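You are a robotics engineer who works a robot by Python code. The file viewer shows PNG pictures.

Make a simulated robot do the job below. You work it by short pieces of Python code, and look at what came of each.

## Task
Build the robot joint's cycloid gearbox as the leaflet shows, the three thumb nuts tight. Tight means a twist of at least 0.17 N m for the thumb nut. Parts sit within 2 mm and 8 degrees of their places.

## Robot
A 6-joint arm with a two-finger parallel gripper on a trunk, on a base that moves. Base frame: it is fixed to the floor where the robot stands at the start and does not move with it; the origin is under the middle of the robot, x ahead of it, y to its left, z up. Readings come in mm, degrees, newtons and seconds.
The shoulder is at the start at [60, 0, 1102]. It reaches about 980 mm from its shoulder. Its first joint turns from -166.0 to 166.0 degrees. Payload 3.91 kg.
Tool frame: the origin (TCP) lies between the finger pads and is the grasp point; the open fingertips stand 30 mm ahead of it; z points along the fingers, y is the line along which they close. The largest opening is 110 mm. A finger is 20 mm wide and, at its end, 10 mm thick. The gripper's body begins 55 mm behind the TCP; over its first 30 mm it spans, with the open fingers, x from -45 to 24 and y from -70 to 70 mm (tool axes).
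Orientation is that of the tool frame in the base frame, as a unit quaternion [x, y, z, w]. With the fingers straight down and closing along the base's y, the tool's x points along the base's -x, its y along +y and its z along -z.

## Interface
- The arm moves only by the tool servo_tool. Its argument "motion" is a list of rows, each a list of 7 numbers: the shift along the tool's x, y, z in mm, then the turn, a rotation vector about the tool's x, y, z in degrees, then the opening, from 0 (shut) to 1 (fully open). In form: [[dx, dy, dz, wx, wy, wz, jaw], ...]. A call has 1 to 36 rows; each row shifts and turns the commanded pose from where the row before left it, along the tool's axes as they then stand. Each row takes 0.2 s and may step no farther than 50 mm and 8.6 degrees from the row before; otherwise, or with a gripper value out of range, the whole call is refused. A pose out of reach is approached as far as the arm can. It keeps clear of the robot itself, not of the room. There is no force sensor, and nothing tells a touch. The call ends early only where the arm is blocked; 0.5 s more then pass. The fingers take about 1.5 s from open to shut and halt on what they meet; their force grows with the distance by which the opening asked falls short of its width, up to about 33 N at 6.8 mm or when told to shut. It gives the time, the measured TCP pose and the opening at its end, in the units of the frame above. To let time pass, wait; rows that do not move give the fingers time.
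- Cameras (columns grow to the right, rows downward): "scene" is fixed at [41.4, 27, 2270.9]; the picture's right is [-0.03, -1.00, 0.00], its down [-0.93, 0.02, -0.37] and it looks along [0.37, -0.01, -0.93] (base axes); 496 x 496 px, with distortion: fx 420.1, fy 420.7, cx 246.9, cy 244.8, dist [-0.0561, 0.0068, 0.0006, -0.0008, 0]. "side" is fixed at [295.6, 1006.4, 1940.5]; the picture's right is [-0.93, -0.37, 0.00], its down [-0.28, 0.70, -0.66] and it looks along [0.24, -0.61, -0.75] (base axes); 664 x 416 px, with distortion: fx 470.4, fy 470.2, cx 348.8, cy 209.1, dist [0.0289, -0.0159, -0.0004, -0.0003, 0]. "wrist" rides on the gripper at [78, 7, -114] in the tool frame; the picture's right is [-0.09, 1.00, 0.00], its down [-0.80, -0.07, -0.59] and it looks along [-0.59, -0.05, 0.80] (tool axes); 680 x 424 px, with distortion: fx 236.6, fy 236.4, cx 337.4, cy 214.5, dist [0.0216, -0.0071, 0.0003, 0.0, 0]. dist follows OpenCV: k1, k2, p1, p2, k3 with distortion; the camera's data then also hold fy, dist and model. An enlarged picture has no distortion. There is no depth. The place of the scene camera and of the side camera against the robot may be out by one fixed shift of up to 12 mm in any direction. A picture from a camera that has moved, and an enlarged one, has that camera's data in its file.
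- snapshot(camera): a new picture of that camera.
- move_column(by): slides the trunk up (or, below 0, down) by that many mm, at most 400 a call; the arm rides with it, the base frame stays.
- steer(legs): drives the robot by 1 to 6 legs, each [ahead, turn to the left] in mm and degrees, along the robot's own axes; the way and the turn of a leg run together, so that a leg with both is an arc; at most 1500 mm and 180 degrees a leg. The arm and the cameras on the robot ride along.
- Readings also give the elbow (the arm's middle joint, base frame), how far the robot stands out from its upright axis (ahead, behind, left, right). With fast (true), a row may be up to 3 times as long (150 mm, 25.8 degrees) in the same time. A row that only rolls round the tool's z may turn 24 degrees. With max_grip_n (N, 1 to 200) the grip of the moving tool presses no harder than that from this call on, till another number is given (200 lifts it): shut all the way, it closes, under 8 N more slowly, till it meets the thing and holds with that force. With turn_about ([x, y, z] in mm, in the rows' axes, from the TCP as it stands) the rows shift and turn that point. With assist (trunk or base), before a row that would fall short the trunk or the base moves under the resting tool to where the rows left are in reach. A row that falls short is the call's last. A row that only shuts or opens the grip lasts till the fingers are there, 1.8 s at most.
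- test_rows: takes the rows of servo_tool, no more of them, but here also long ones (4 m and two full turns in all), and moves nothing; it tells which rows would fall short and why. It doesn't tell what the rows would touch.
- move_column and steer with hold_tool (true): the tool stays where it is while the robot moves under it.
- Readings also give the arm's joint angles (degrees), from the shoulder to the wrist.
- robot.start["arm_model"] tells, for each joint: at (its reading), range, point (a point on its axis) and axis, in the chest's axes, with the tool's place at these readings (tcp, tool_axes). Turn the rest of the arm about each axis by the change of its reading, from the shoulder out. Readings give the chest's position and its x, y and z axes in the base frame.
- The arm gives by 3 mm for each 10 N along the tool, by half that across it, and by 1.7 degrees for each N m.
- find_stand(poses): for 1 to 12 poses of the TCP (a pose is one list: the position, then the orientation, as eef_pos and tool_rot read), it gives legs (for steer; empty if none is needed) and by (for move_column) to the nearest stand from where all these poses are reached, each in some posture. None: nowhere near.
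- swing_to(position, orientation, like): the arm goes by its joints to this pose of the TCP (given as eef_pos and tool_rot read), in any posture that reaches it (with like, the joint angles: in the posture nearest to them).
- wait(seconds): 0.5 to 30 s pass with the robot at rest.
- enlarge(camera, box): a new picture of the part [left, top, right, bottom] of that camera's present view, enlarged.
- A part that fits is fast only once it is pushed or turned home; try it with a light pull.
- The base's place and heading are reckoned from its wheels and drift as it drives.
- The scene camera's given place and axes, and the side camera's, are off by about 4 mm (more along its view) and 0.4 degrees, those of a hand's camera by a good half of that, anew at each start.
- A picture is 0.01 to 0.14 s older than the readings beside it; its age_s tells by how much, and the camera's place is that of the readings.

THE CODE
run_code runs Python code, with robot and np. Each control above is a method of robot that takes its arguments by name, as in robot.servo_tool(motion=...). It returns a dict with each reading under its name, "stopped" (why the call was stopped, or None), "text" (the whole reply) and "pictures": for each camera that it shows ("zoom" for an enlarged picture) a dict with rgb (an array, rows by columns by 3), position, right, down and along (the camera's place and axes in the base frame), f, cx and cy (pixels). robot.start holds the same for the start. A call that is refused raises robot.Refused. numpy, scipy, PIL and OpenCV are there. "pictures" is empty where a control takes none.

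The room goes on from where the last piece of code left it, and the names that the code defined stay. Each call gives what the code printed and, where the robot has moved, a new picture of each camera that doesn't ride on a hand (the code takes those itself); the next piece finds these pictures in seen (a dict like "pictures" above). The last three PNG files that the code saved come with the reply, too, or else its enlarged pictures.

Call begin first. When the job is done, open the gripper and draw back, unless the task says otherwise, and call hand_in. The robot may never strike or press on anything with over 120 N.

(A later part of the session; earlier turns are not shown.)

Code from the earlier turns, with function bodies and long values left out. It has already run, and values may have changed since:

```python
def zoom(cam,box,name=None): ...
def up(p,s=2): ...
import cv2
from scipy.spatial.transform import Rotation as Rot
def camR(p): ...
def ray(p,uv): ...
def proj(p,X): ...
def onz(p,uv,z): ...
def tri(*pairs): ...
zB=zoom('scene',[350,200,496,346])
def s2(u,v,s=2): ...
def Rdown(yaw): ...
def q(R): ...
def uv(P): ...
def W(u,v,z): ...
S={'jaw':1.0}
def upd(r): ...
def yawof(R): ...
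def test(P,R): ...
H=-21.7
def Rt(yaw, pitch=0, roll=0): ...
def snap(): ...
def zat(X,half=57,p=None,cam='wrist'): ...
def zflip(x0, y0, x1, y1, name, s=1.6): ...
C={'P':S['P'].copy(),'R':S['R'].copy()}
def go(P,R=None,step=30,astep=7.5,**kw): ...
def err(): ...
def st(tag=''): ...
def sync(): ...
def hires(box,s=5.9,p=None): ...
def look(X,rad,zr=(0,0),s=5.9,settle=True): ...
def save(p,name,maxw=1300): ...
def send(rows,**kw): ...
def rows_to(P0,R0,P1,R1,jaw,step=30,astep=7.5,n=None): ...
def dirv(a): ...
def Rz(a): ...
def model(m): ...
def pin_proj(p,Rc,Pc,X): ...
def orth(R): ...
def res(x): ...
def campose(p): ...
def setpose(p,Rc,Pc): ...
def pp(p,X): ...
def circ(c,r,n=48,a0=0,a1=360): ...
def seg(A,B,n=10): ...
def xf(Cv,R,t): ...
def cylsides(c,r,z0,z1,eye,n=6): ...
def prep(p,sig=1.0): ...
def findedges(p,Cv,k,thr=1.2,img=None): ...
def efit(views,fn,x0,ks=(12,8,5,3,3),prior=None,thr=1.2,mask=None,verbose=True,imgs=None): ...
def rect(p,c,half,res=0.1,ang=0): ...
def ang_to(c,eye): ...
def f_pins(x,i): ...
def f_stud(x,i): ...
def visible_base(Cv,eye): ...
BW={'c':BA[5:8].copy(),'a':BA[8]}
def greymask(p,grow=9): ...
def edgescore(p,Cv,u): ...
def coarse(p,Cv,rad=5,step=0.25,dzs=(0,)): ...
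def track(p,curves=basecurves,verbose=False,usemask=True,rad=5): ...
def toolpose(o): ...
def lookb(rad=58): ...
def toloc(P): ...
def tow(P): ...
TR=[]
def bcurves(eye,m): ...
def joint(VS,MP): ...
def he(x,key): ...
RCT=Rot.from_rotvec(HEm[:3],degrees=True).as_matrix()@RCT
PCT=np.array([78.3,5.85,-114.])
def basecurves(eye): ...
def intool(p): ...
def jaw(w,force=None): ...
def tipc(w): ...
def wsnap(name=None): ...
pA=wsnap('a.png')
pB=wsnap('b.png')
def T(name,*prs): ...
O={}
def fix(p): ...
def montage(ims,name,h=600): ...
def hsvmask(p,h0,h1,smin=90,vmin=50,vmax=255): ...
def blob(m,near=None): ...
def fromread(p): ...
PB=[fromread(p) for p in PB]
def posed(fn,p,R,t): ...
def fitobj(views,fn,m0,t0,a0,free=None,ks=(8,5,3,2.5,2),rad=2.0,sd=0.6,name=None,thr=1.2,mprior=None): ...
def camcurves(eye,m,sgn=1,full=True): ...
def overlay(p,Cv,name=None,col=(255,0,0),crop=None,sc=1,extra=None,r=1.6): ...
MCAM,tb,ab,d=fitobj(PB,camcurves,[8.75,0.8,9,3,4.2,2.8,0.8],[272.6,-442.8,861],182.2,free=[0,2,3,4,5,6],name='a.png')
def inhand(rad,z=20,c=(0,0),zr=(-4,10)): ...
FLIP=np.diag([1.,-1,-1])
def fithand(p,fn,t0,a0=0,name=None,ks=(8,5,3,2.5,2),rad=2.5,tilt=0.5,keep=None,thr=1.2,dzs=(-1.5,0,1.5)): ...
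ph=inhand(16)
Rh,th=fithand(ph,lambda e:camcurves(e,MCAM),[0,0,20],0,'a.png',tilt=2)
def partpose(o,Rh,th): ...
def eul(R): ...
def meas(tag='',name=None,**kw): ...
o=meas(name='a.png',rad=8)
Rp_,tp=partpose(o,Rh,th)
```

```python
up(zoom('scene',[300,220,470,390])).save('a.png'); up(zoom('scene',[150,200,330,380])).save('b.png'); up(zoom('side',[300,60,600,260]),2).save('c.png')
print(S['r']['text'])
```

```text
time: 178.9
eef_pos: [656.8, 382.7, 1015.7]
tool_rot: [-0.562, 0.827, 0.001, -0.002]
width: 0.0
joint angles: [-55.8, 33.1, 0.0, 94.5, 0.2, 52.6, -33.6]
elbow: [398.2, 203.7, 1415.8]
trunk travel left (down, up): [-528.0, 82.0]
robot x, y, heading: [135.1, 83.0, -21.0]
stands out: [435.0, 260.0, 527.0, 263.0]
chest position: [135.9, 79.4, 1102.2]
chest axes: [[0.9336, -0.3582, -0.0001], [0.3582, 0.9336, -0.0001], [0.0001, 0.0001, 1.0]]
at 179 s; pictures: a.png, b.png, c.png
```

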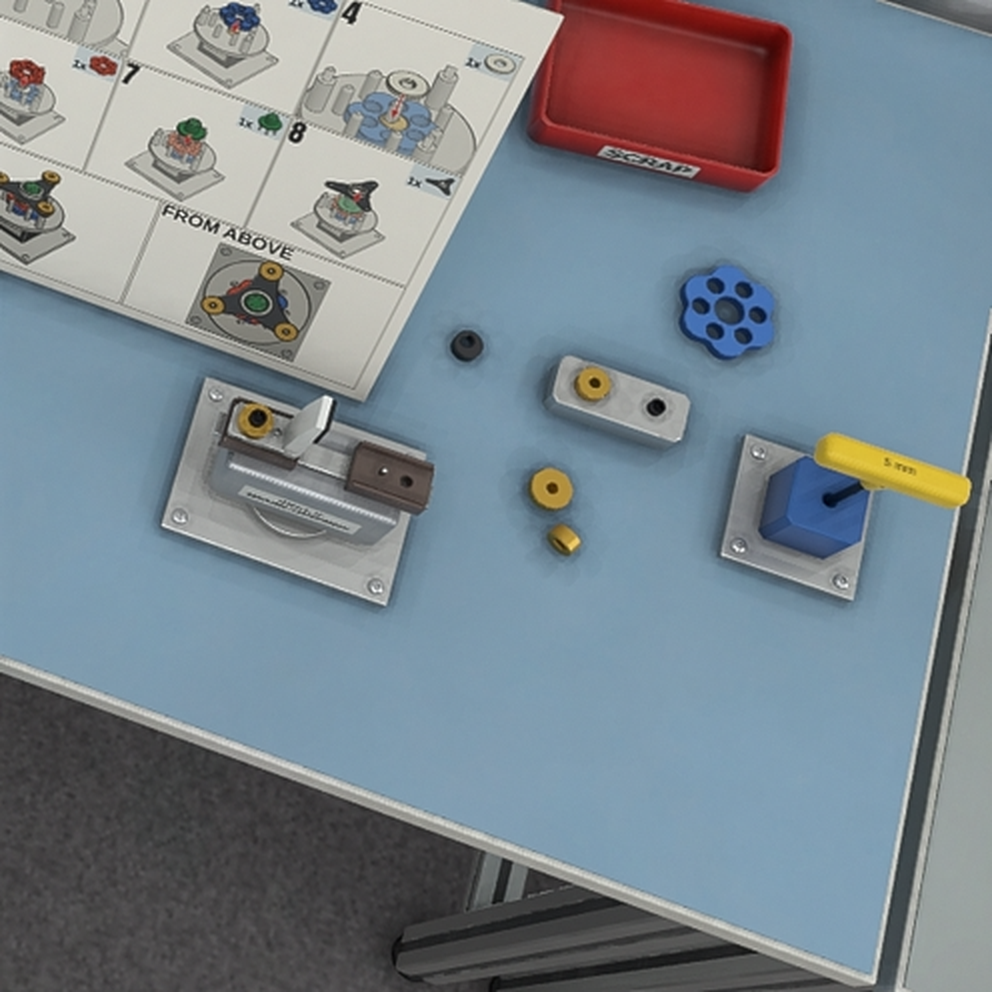

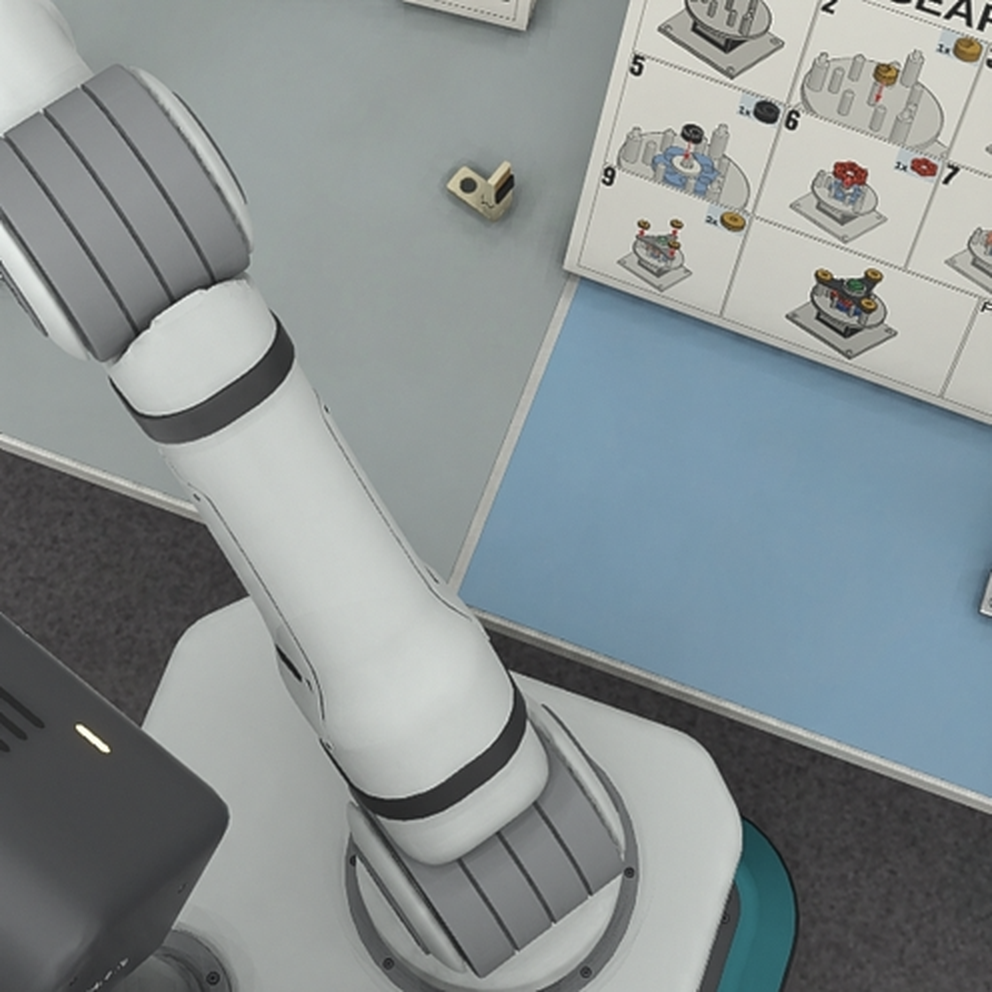

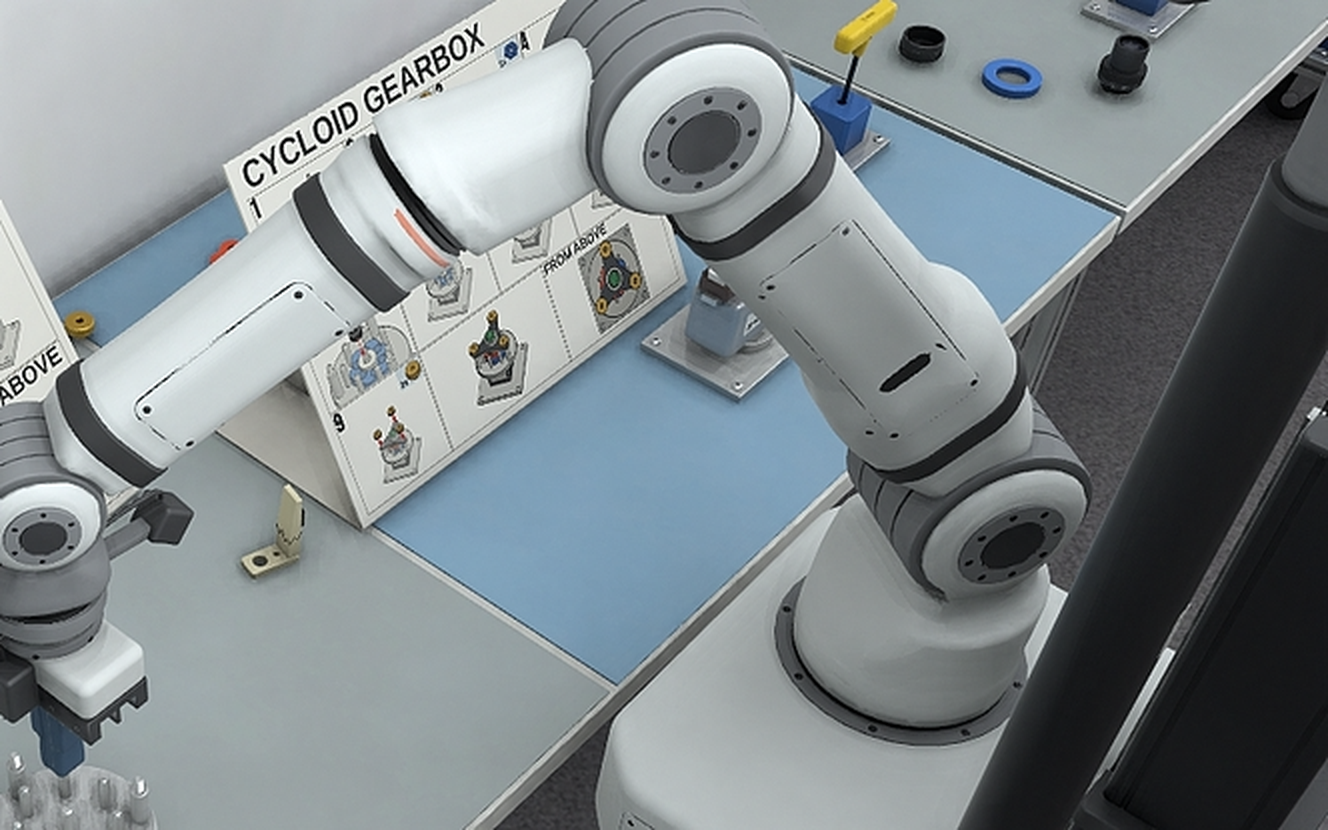

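```python
BW['c']=BW['c']-Rz(BW['a'])@np.array([2.2,0,0.5])
WL=[]
_send=send
def send(rows,**kw):
    w0=S['w']; r=_send(rows,**kw); WL.append((r['time'],S['w']))
    if rows[0][6]==0 and rows[-1][6]==0 and w0>3 and S['w']<0.8*w0 and any(abs(v)>0 for v in rows[0][:6]): print('LOST PART',w0,S['w']); raise RuntimeError('lost')
    return r
zs=zoom('scene',[300,220,470,390])
Xc=onz(zs,s2(565,540),858)+(np.array([272.9,-442.8,0])-np.array([*onz(zB,s2(249,883),858)[:2],0])); print(Xc,uv(Xc))
go(tow([0,0,120])); go(W(420,100,1100),Rt(10)); go(W(410,-325,1100),Rt(-30)); jaw(50)
go(Xc+[0,0,125]-20*dirv(-30),Rt(-30)); st()
c1=fix(look(Xc,45,(0,8))); save(c1,'a.png')
```

```text
[ 334.93 -490.85  858.  ] [ 492.69 -332.22  858.  ]
 C [317.61, -480.85, 983.0] uv [475.0, -331.0, 981.0] yaw -30.00 err [0.9, -2.7, -2.3] [0.22, -0.06, -0.13] w 50.1 j [55.9, 34.8, 0.0, 98.0, 0.0, 47.3, -46.8]
at 190 s; pictures: scene, side, a.png
```

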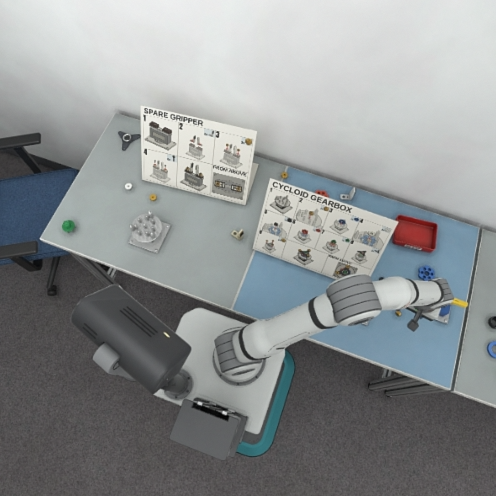

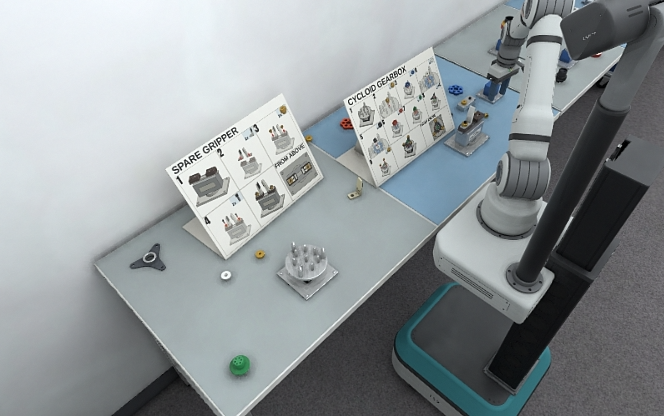

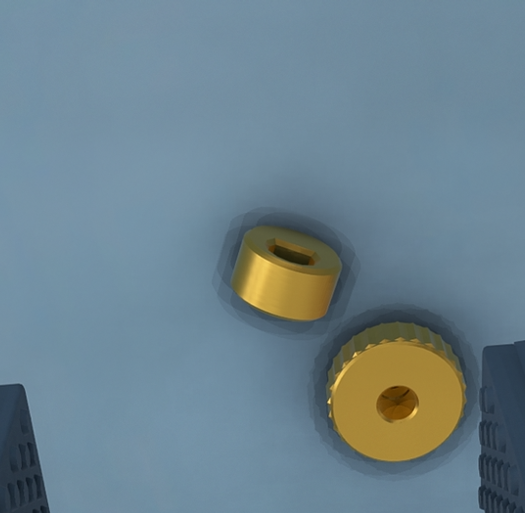

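```python
im=rect(c1,[335,-490,859],45,0.1); save(im,'a.png')
Xn=onz(c1,(398,402),861.5); Xc=onz(c1,(287,274),860); print(Xn,Xc,uv(Xn),uv(Xc))
d=Xn-Xc; yn=np.degrees(np.arctan2(d[1],d[0])); print(yn,np.linalg.norm(d))
go([Xn[0],Xn[1],985],Rt(yn)); st()
c2=fix(look(Xn,42,(-8,4))); save(cv2.resize(c2['rgb'],None,fx=2,fy=2,interpolation=cv2.INTER_CUBIC),'b.png'); wsnap('c.png')
```

```text
[ 367.98 -485.47  861.5 ] [ 336.09 -488.66  860.  ] [ 521.4  -315.01  861.5 ] [ 492.95 -329.76  860.  ]
5.702533351572697 32.08544075951975
 C [367.98, -485.47, 985.0] uv [521.0, -318.0, 985.0] yaw 5.70 err [-1.5, -2.8, 0.1] [0.22, 0.24, 0.03] w 50.1 j [51.1, 36.4, 0.0, 94.2, -0.2, 49.6, -77.8]
at 193 s; pictures: scene, side, a.png, b.png, c.png
```

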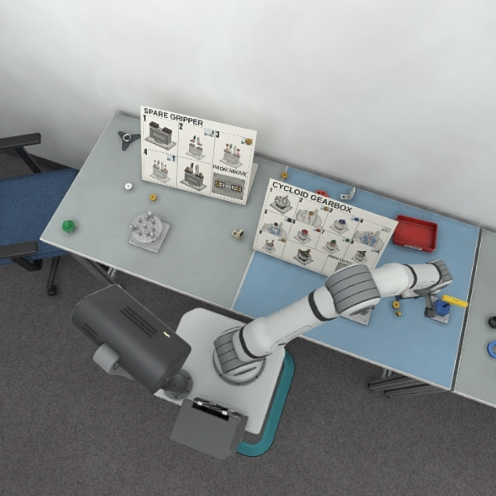

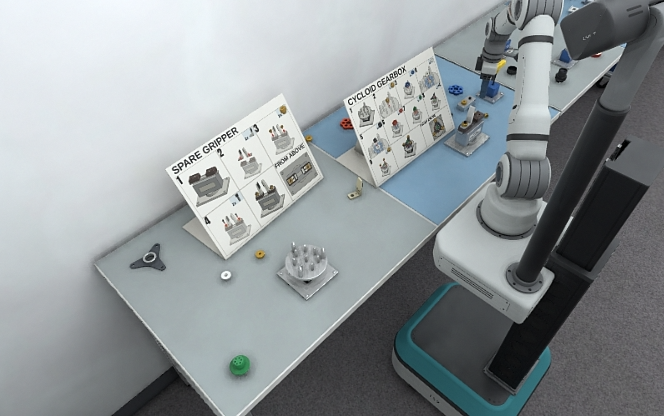

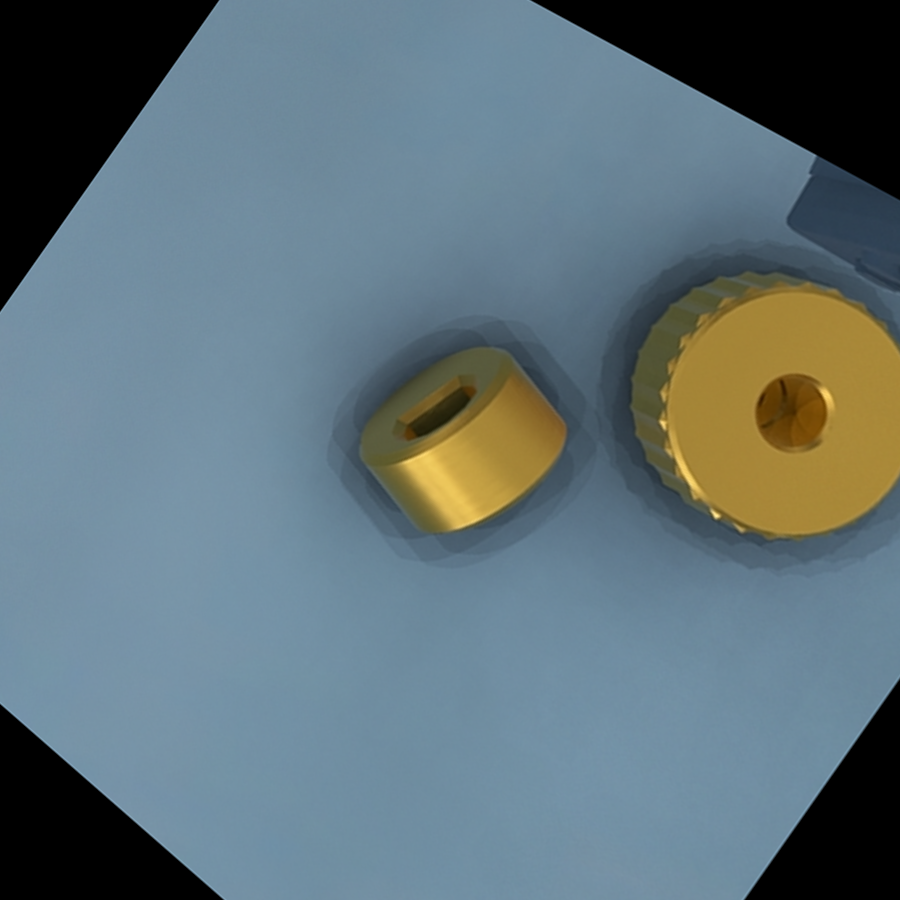

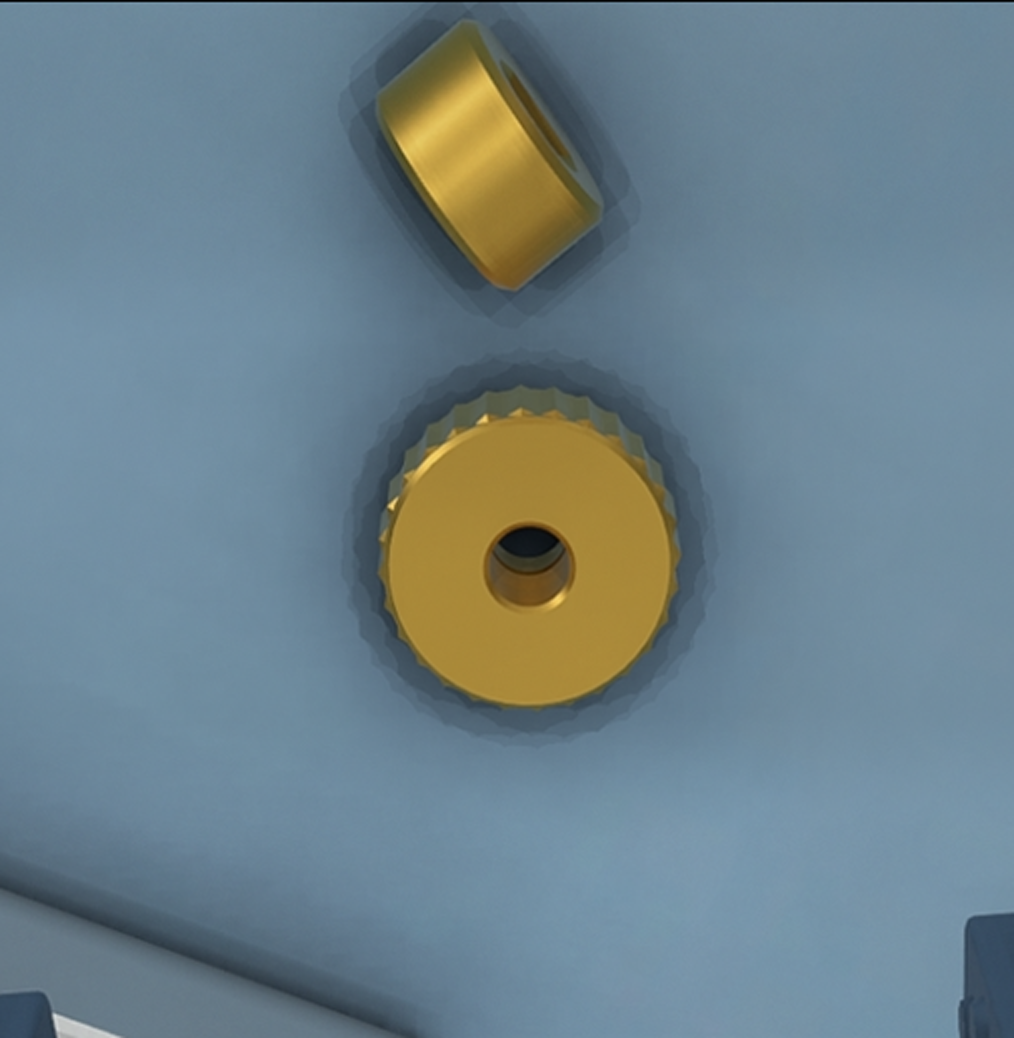

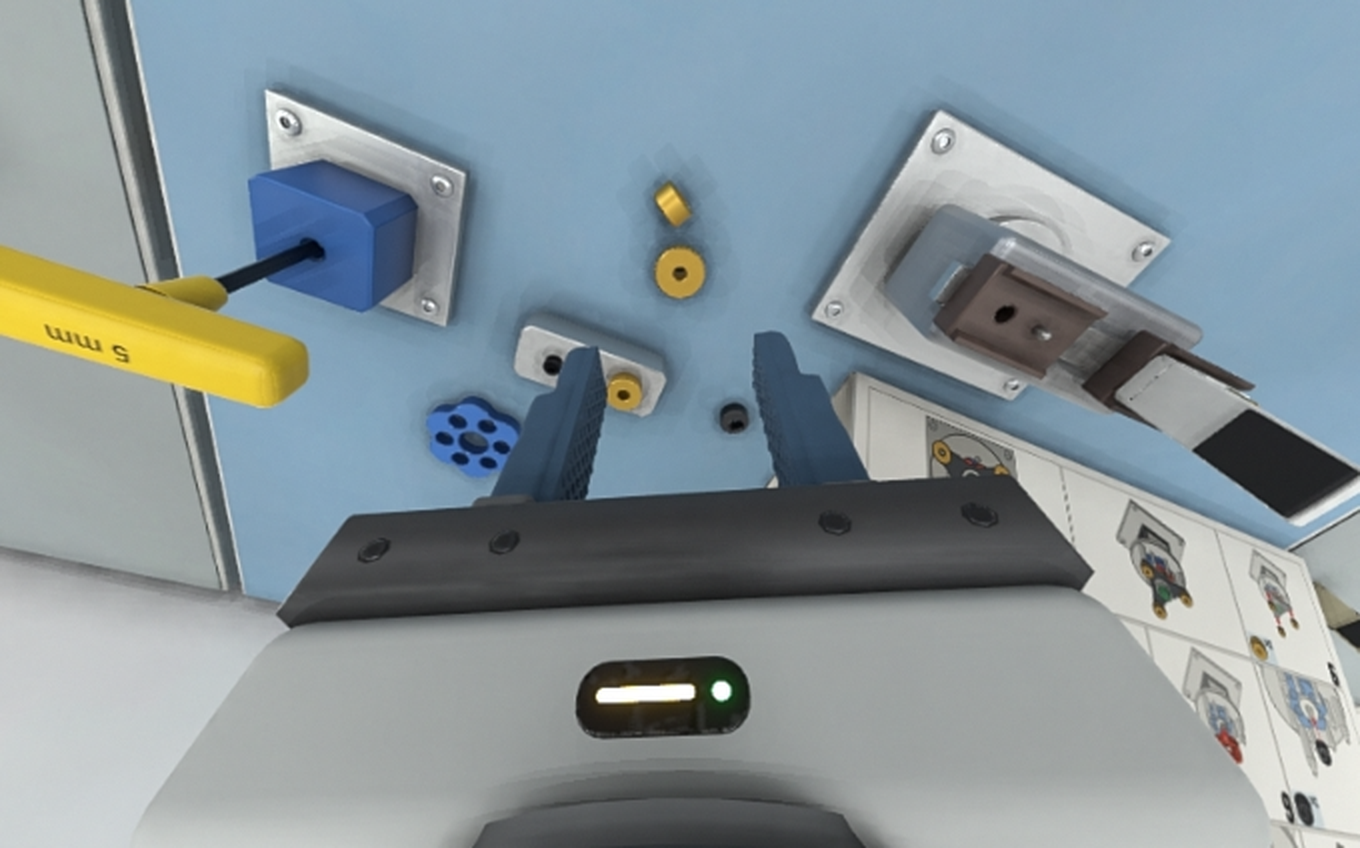

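```python
pw=snap()
def intl(X,P,R): return R.T@(np.array(X)-P)
Pg=np.array([Xn[0],Xn[1],881.]); Rg=Rt(yn)
X1=T('jawhole',(pw,(1005,315)),(pB,(882,15)),(pA,(111,396)))
for n,u,z in [('jaw c1',(985,253),X1[2]+3),('jaw c2',(935,322),X1[2]+3),('key',(307,370),990),('key',(280,405),992),('finger',(1358,470),1005)]:
    X=onz(pw,s2(*u),z); print(n,uv(X),'in tool at grasp',intl(X,Pg,Rg))
def nutcurves(eye,m):
    Rt_,rb,cb=m
    return np.vstack([circ([0,0,0],Rt_,60),circ([0,0,0],rb+cb,24)])
go([Xn[0],Xn[1],930],Rt(yn)); st(); jaw(44)
c3=fix(look(Xn,22,(-8,4)))
MN_,tn,_,d=fitobj([c1,c2,c3],nutcurves,[12.2,3.2,0.7],Xn,0,free=[0,1],name='a.png'); print(MN_,tn,d)
wsnap('b.png'); up(zat(C['P'],60,cam='side'),1.5).save('c.png')
```

```text
jawhole [ 356.65 -371.57  939.53] uv [ 468.77 -213.37  939.53] [1.36, 1.17, 0.95]
jaw c1 [ 453.75 -236.57  942.53] in tool at grasp [ 23.96 100.77 -61.53]
jaw c2 [ 478.47 -235.29  942.53] in tool at grasp [  1.43  90.53 -61.53]
key [ 541.9  -410.06  990.  ] in tool at grasp [  25.55  -93.81 -109.  ]
key [ 554.49 -415.85  992.  ] in tool at grasp [  17.03 -104.75 -111.  ]
finger [ 458.7  -150.35 1005.  ] in tool at grasp [ -20.11  175.04 -124.  ]
 C [367.98, -485.47, 930.0] uv [522.0, -315.0, 931.0] yaw 5.70 err [0.7, -0.2, 0.7] [0.22, 0.24, 0.03] w 50.1 j [50.9, 41.1, 0.0, 95.6, -0.2, 43.5, -77.4] 
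  efit n 185 of 252 med|r| 0.49 inl(<1px) 0.74
[12.45  2.84  0.7 ] [ 364.54 -485.17  867.14] [[ 0.54  0.66 -0.36]
 [-1.52 -1.07  7.43]
 [ 0.14  0.09  0.14]]
at 196 s; pictures: scene, side, a.png, b.png, c.png
```

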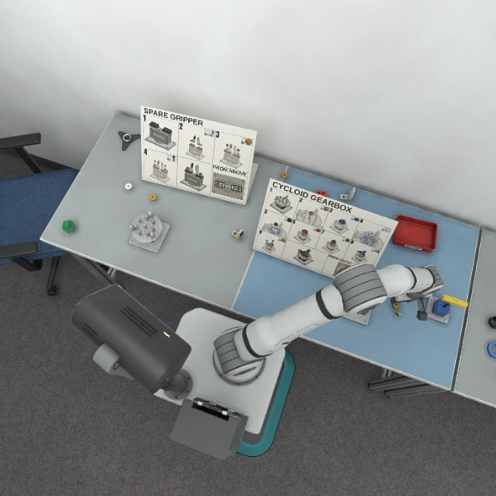

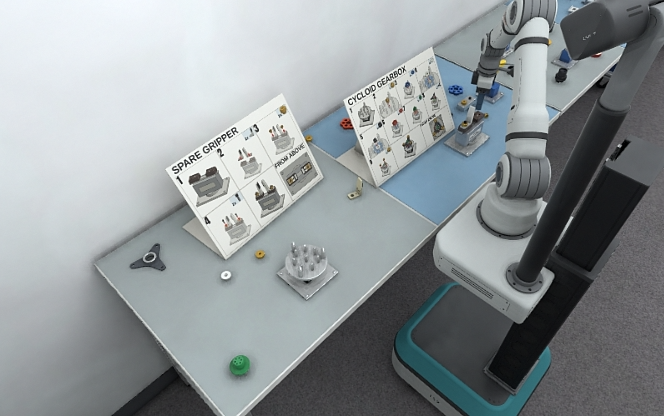

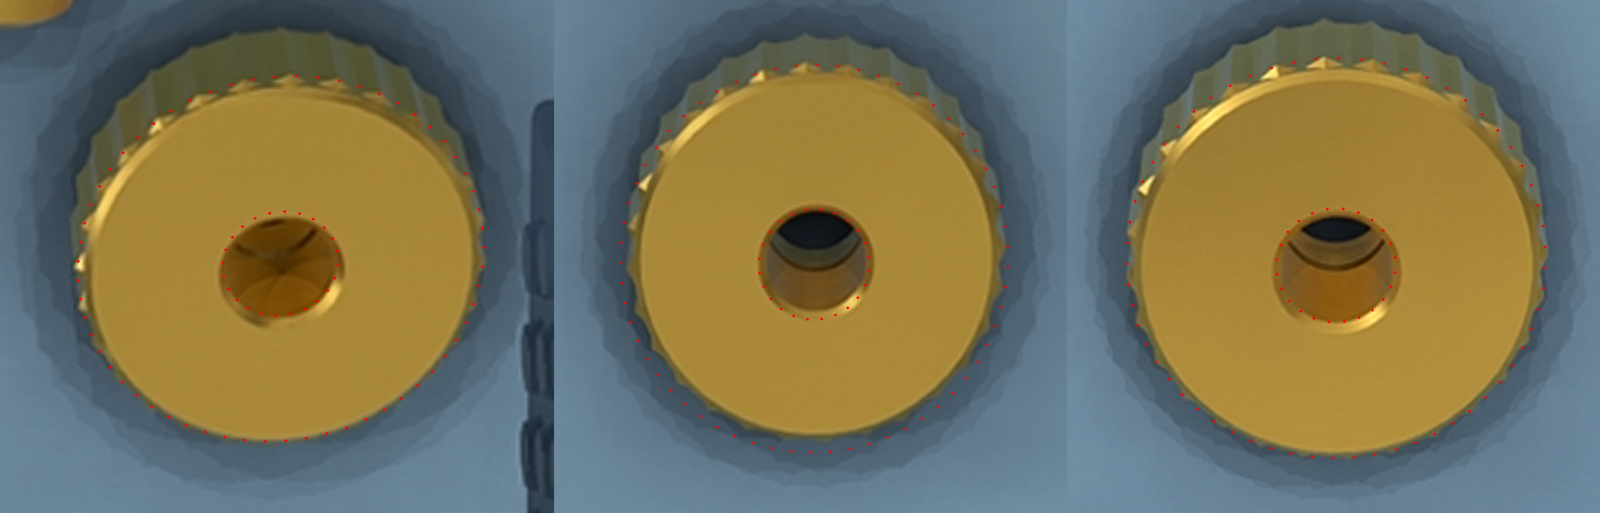

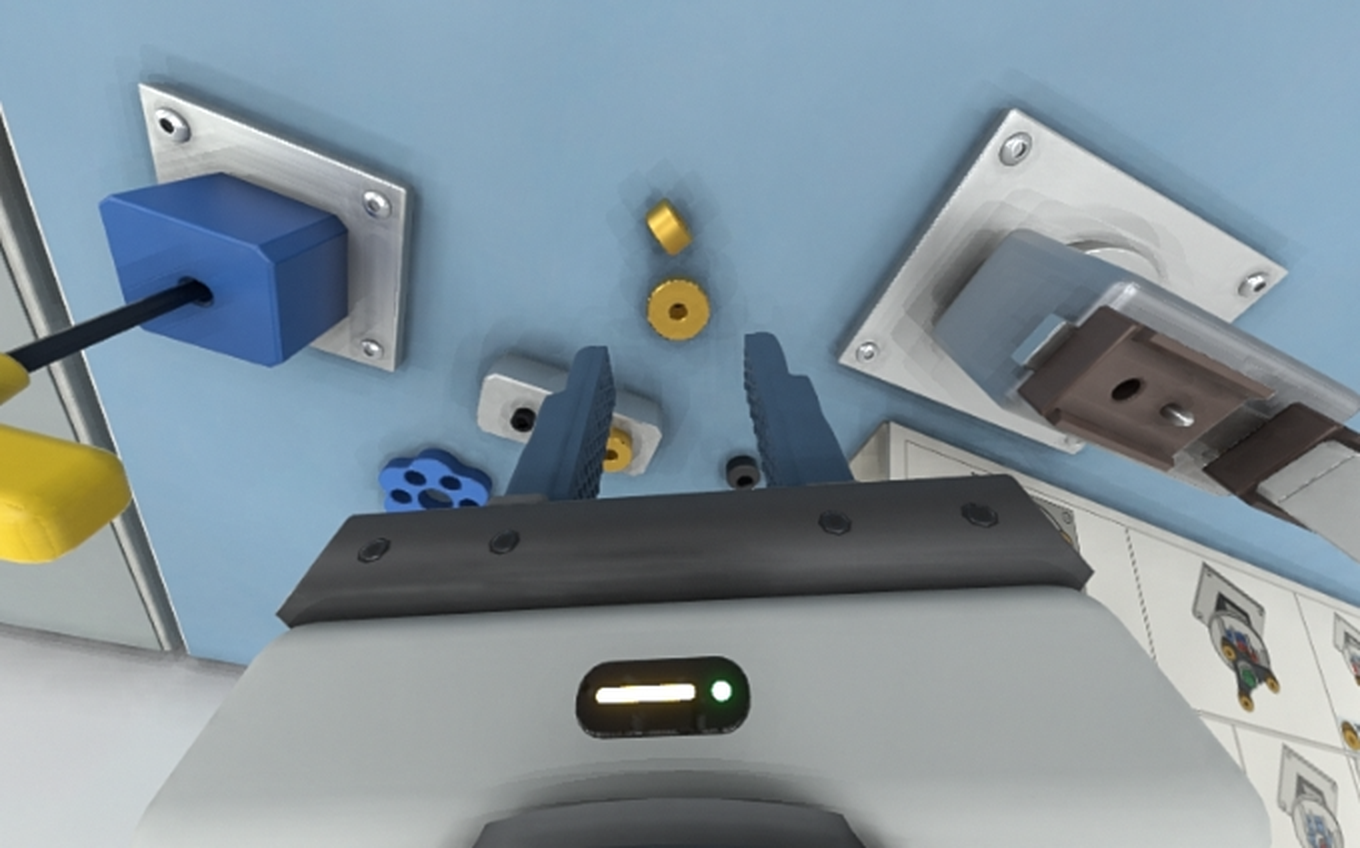

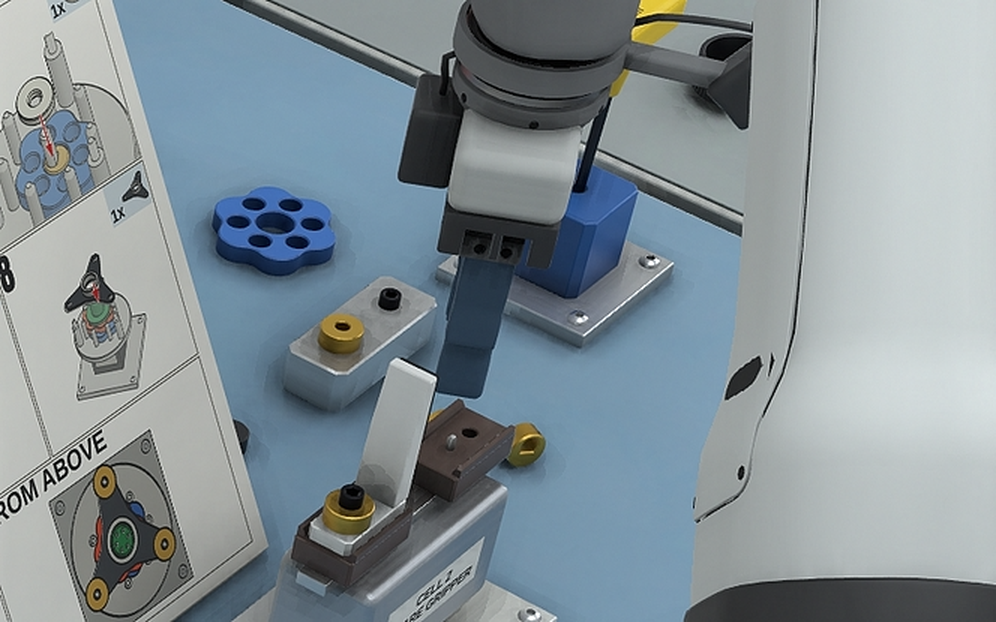

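```python
def topcenter(p,z,near=None):
    m=hsvmask(p,12,35,150,140); c,f=blob(m,near); return c
def nutcurves(eye,m):
    Rt_,rb,ch=m; a=ang_to([0,0],eye)
    return np.vstack([circ([0,0,0],Rt_,60),circ([0,0,0],rb,24)])
cs=[topcenter(p,0,pp(p,[365,-485,865])[0]) for p in (c1,c2,c3)]
X,e=tri(*zip((c1,c2,c3),cs)); print(X,e)
montage([rect(p,X,15,0.05) for p in (c1,c2,c3)],'a.png')
go([X[0],X[1],900]); go([X[0],X[1],881.5],step=8); st()
print(jaw(0,force=200)); ph0=inhand(18,15)
go(C['P']+[0,0,4],step=4); st()
L=[inhand(18,15)]
for i in range(3):
    upd(robot.wait(seconds=4)); L.append(inhand(18,15)); print(S['w'])
def shift(a,b,m=None):
    ma=hsvmask(a,12,35,120,100) if m is None else m(a); mb=hsvmask(b,12,35,120,100) if m is None else m(b)
    return (blob(mb)[0]-[b['cx'],b['cy']])-(blob(ma)[0]-[a['cx'],a['cy']])
print([shift(ph0,b) for b in L]); montage([ph0,L[0],L[-1]],'b.png')
```

```text
[ 366.14 -485.36  863.35] [0.48, 0.63, 0.46]
 C [366.14, -485.36, 881.5] uv [522.0, -316.0, 882.0] yaw 5.70 err [2.4, -0.9, 0.7] [0.22, 0.24, 0.03] w 43.7 j [51.1, 45.6, 0.0, 96.1, -0.2, 38.5, -77.6] 
23.0
 C [366.14, -485.36, 885.5] uv [522.0, -316.0, 886.0] yaw 5.70 err [2.0, -0.7, 0.2] [0.22, 0.24, 0.03] w 23.0 j [51.1, 45.3, 0.0, 96.0, -0.2, 38.9, -77.6] 
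23.0
23.0
23.0
[array([ 0.49, -0.  ]), array([ 0.44, -0.01]), array([ 0.27, -0.02]), array([0.18, 0.03])]
at 214 s; pictures: scene, side, a.png, b.png
```

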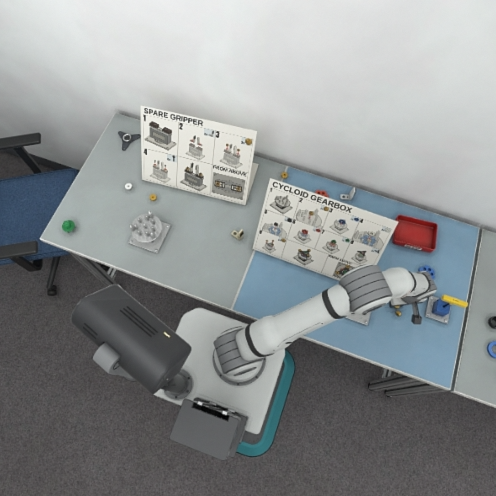

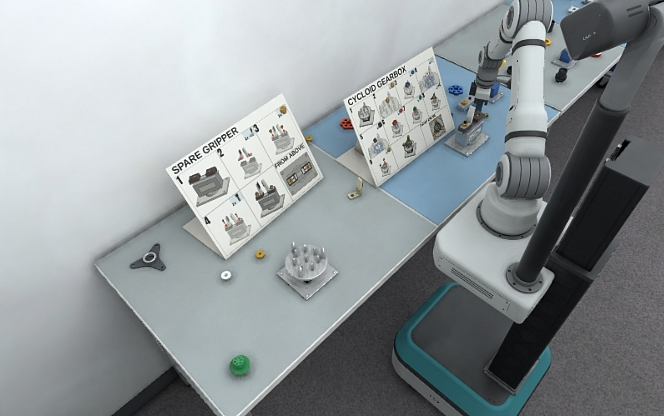

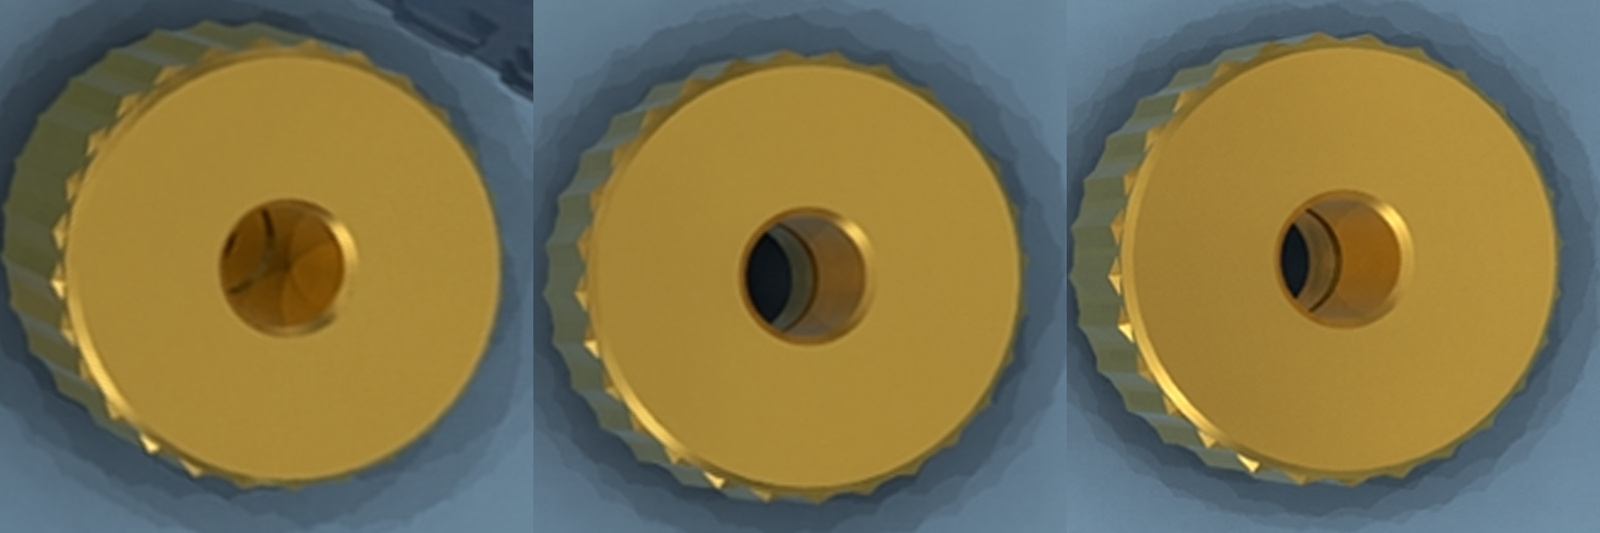

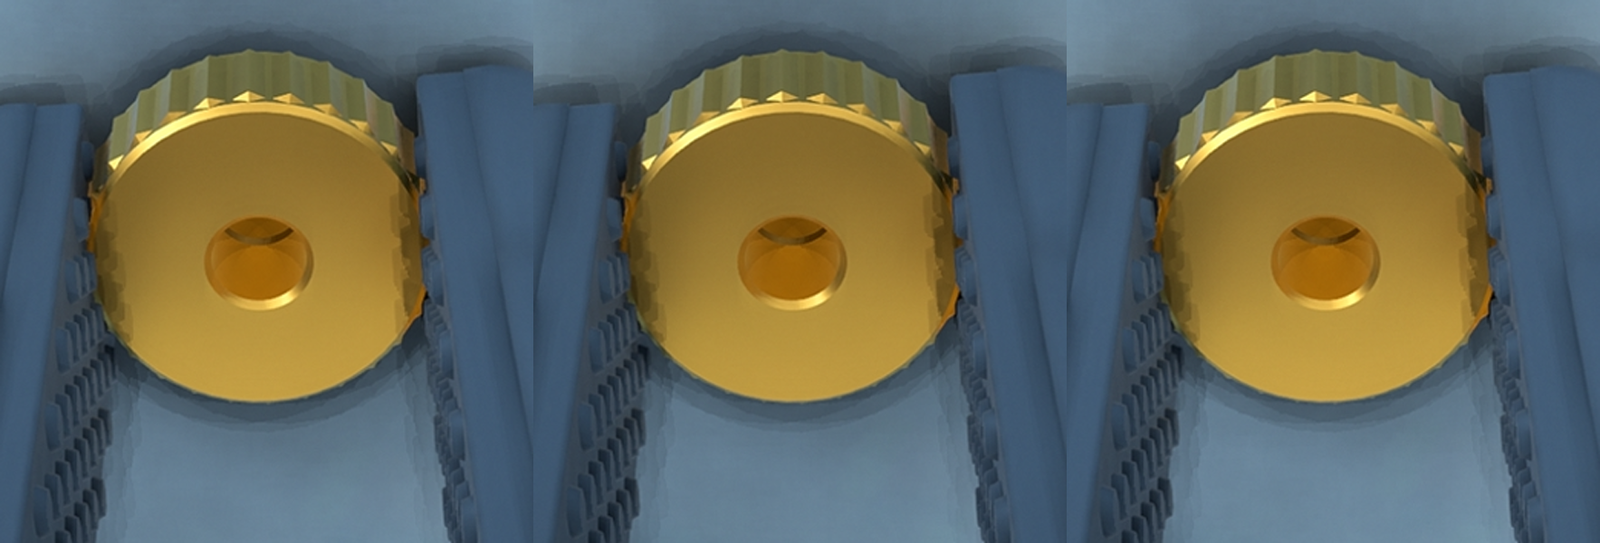

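```python
def lane_left(z=905,step=15):
    go(W(378,-310,z),Rt(H),step=step); go(W(378,-50,z),Rt(H),step=step); go(W(445,50,z),Rt(H),step=step)
go(C['P']+[0,0,24],step=6); print(S['w'])
lane_left(908); st()
go(W(410,440,905),Rt(H+40),step=15); st()
ph1=inhand(18,15); print(shift(ph0,ph1))
def touchdown(zmax,zmin,dz=1.0,thr=1.6):
    """step down until the reading stops following"""
    P=C['P'].copy(); go([P[0],P[1],zmax],step=5); upd(robot.wait(seconds=0.5)); last=S['P'].copy(); n=0; z=zmax
    while z>zmin:
        z-=dz; go([P[0],P[1],z]); 
        n=n+1 if np.linalg.norm(S['P']-last)<0.45 else 0; last=S['P'].copy()
        print('   z',round(z,1),S['P'],n)
        if n>=2: go([P[0],P[1],z+n*dz]); return z+n*dz
    return None
zt=touchdown(886,876); print(zt)
```

```text
23.0
PROBLEM None [ -4.72 -17.18   0.3 ] [ 0.38  0.16 -0.2 ] time: 221.6
eef_pos: [328.0, -203.4, 908.3]
tool_rot: [0.19, 0.982, 0.003, -0.002]
width: 23.0
joint angles: [41.8, 20.0, 0.0, 146.6, 0.0, 13.9, -40.8]
elbow: [270.1, -96.2, 1462.7]
out of reach, approached as far as the arm can: row 17 (row 17: joint 3 at its end (1 is at the shoulder); short by 4.0 mm and 0.0 degrees)
joints allow a turn about the tool's z of: [210.0, -130.0]
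trunk travel left (down, up): [-528.0, 82.0]
robot x, y, heading: [135.1, 83.0, -21.0]
stands out: [337.0, 260.0, 263.0, 263.0]
chest position: [135.8, 79.2, 1102.2]
chest axes: [[0.9336, -0.3582, 0.0], [0.3582, 0.9336, 0.0001], [0.0, -0.0001, 1.0]]
Traceback (most recent call last):
  File "code44", line 2, in lane_left
    go(W(378,-310,z),Rt(H),step=step); go(W(378,-50,z),Rt(H),step=step); go(W(445,50,z),Rt(H),step=step)
                                       ~~^^^^^^^^^^^^^^^^^^^^^^^^^^^^^^
  File "code16", line 15, in go
    return send(rows_to(C['P'],C['R'],P,R,S['jaw'],step,astep),**kw)
  File "code40", line 5, in send
    w0=S['w']; r=_send(rows,**kw); WL.append((r['time'],S['w']))
                 ~~~~~^^^^^^^^^^^
  File "code18", line 14, in send
    print('PROBLEM',r['stopped'],e,a,r['text']); sync(); raise RuntimeError('move fell short')
                                                         ^^^^^^^^^^^^^^^^^^^^^^^^^^^^^^^^^^^^^
RuntimeError: move fell short
at 222 s; pictures: scene, side
```

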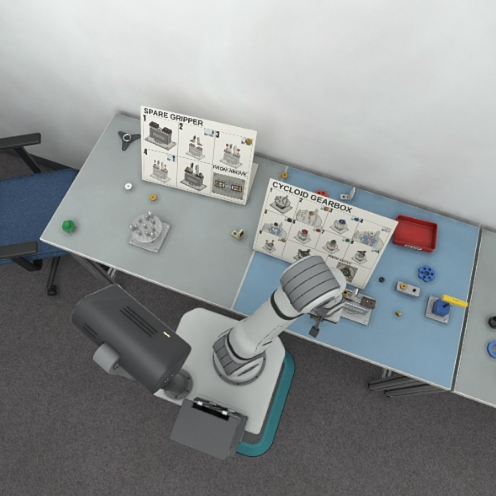

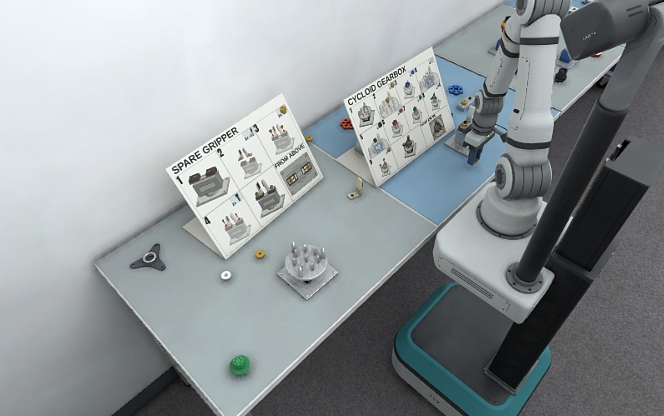

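```python
def lane_mid(z=908,step=15,yaw=H):
    for u,v in [(400,-52),(432,0),(462,70),(468,160)]: go(W(u,v,z),Rt(yaw),step=step)
def lane_left(z=908,step=15):
    go(W(380,-310,z),Rt(H),step=step); go(W(380,-85,z),Rt(H),step=step); lane_mid(z,step)
lane_mid(); st()
go(W(410,440,905),Rt(H+40),step=15); st()
ph1=inhand(18,15); print(shift(ph0,ph1))
def touchdown(zmax,zmin,dz=1.0,verbose=True):
    """step down until the reading stops following"""
    P=C['P'].copy(); go([P[0],P[1],zmax],step=5); upd(robot.wait(seconds=0.5)); last=S['P'].copy(); n=0; z=zmax
    while z>zmin:
        z-=dz; go([P[0],P[1],z]); 
        n=n+1 if np.linalg.norm(S['P']-last)<0.45 else 0; last=S['P'].copy()
        if verbose: print('   z',round(z,1),S['P'],n)
        if n>=2: go([P[0],P[1],z+n*dz]); return z+n*dz
    return None
zt=touchdown(886,876); print(zt)
```

```text
C [493.99, -24.38, 908.0] uv [471.0, 160.0, 909.0] yaw -21.70 err [2.2, -1.2, 1.4] [-0.27, -0.18, 0.14] w 23.0 j [-5.7, 21.3, 0.0, 143.5, -0.7, 14.9, 7.0] 
 C [543.63, 257.22, 905.0] uv [411.0, 440.0, 901.0] yaw 18.30 err [1.2, -0.2, -4.4] [-0.23, -0.04, 0.0] w 23.0 j [-50.5, 29.2, 0.0, 128.4, -0.8, 22.4, 12.0] 
[ -0.54 -11.05]
   z 885.0 [544.4 255.4 881.9] 1
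   z 884.0 [544.6 255.7 881.9] 2
886.0
at 235 s; pictures: scene, side, 590_zoom.png
```

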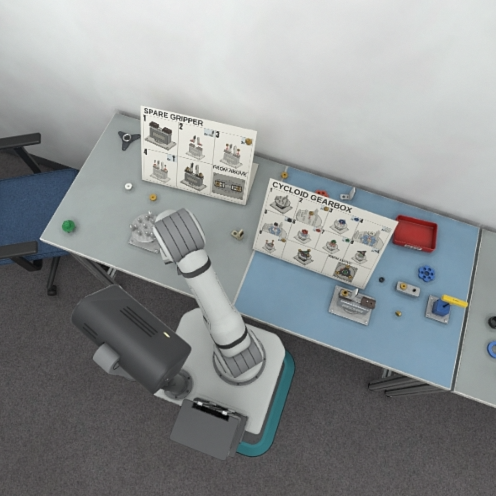

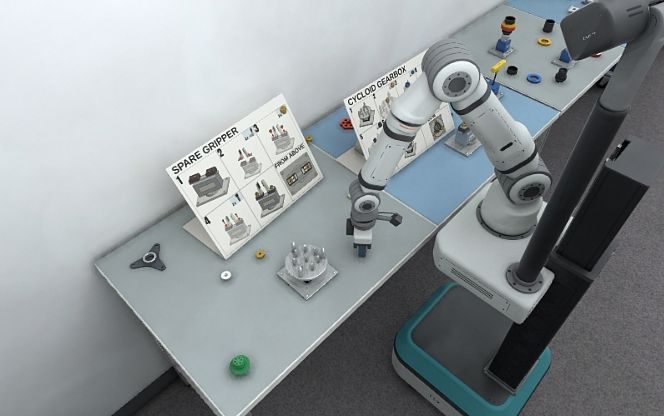

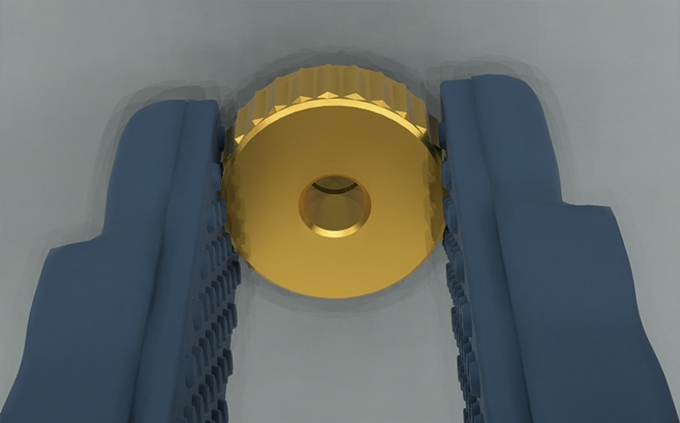

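```python
def settle(g=0.7):
    upd(robot.wait(seconds=0.5)); e,a=err(); C['P']=C['P']+g*e; C['R']=Rot.from_rotvec(g*a,degrees=True).as_matrix()@C['R']
def goto(P,R=None,**kw):
    """free-air move, then correct by the readings"""
    R=C['R'].copy() if R is None else R
    go(P,R,**kw); settle(0.9); go(P,R,step=10); settle(0.4)
O['nutC']=np.array([544.5,255.6,863.3])
jaw(44); go(C['P']+[0,0,40],step=10); settle()
go(W(450,300,1080),Rt(H+20)); go(W(470,100,1100),Rt(H)); go(W(420,-100,1100),Rt(H)); go(W(440,-325,1090),Rt(H))
Xc=np.array([336.5,-488.8,858.5])
goto(Xc+[0,0,130]-10*dirv(-50),Rt(-50)); st(); c4=fix(look(Xc,22,(-8,8)))
wsnap('b.png')
def sidecam(eye,m):
    return None
montage([rect(c4,Xc,15,0.05),rect(c3,Xc,15,0.05),rect(c2,Xc,15,0.05),rect(c1,Xc,15,0.05)],'a.png')
```

```text
C [330.08, -481.16, 988.22] uv [485.0, -325.0, 988.0] yaw -50.12 err [0.0, -0.0, -0.4] [-0.09, -0.03, -0.19] w 43.8 j [54.7, 34.0, 0.0, 97.8, 0.1, 48.0, -25.6]
at 251 s; pictures: scene, side, b.png, a.png
```

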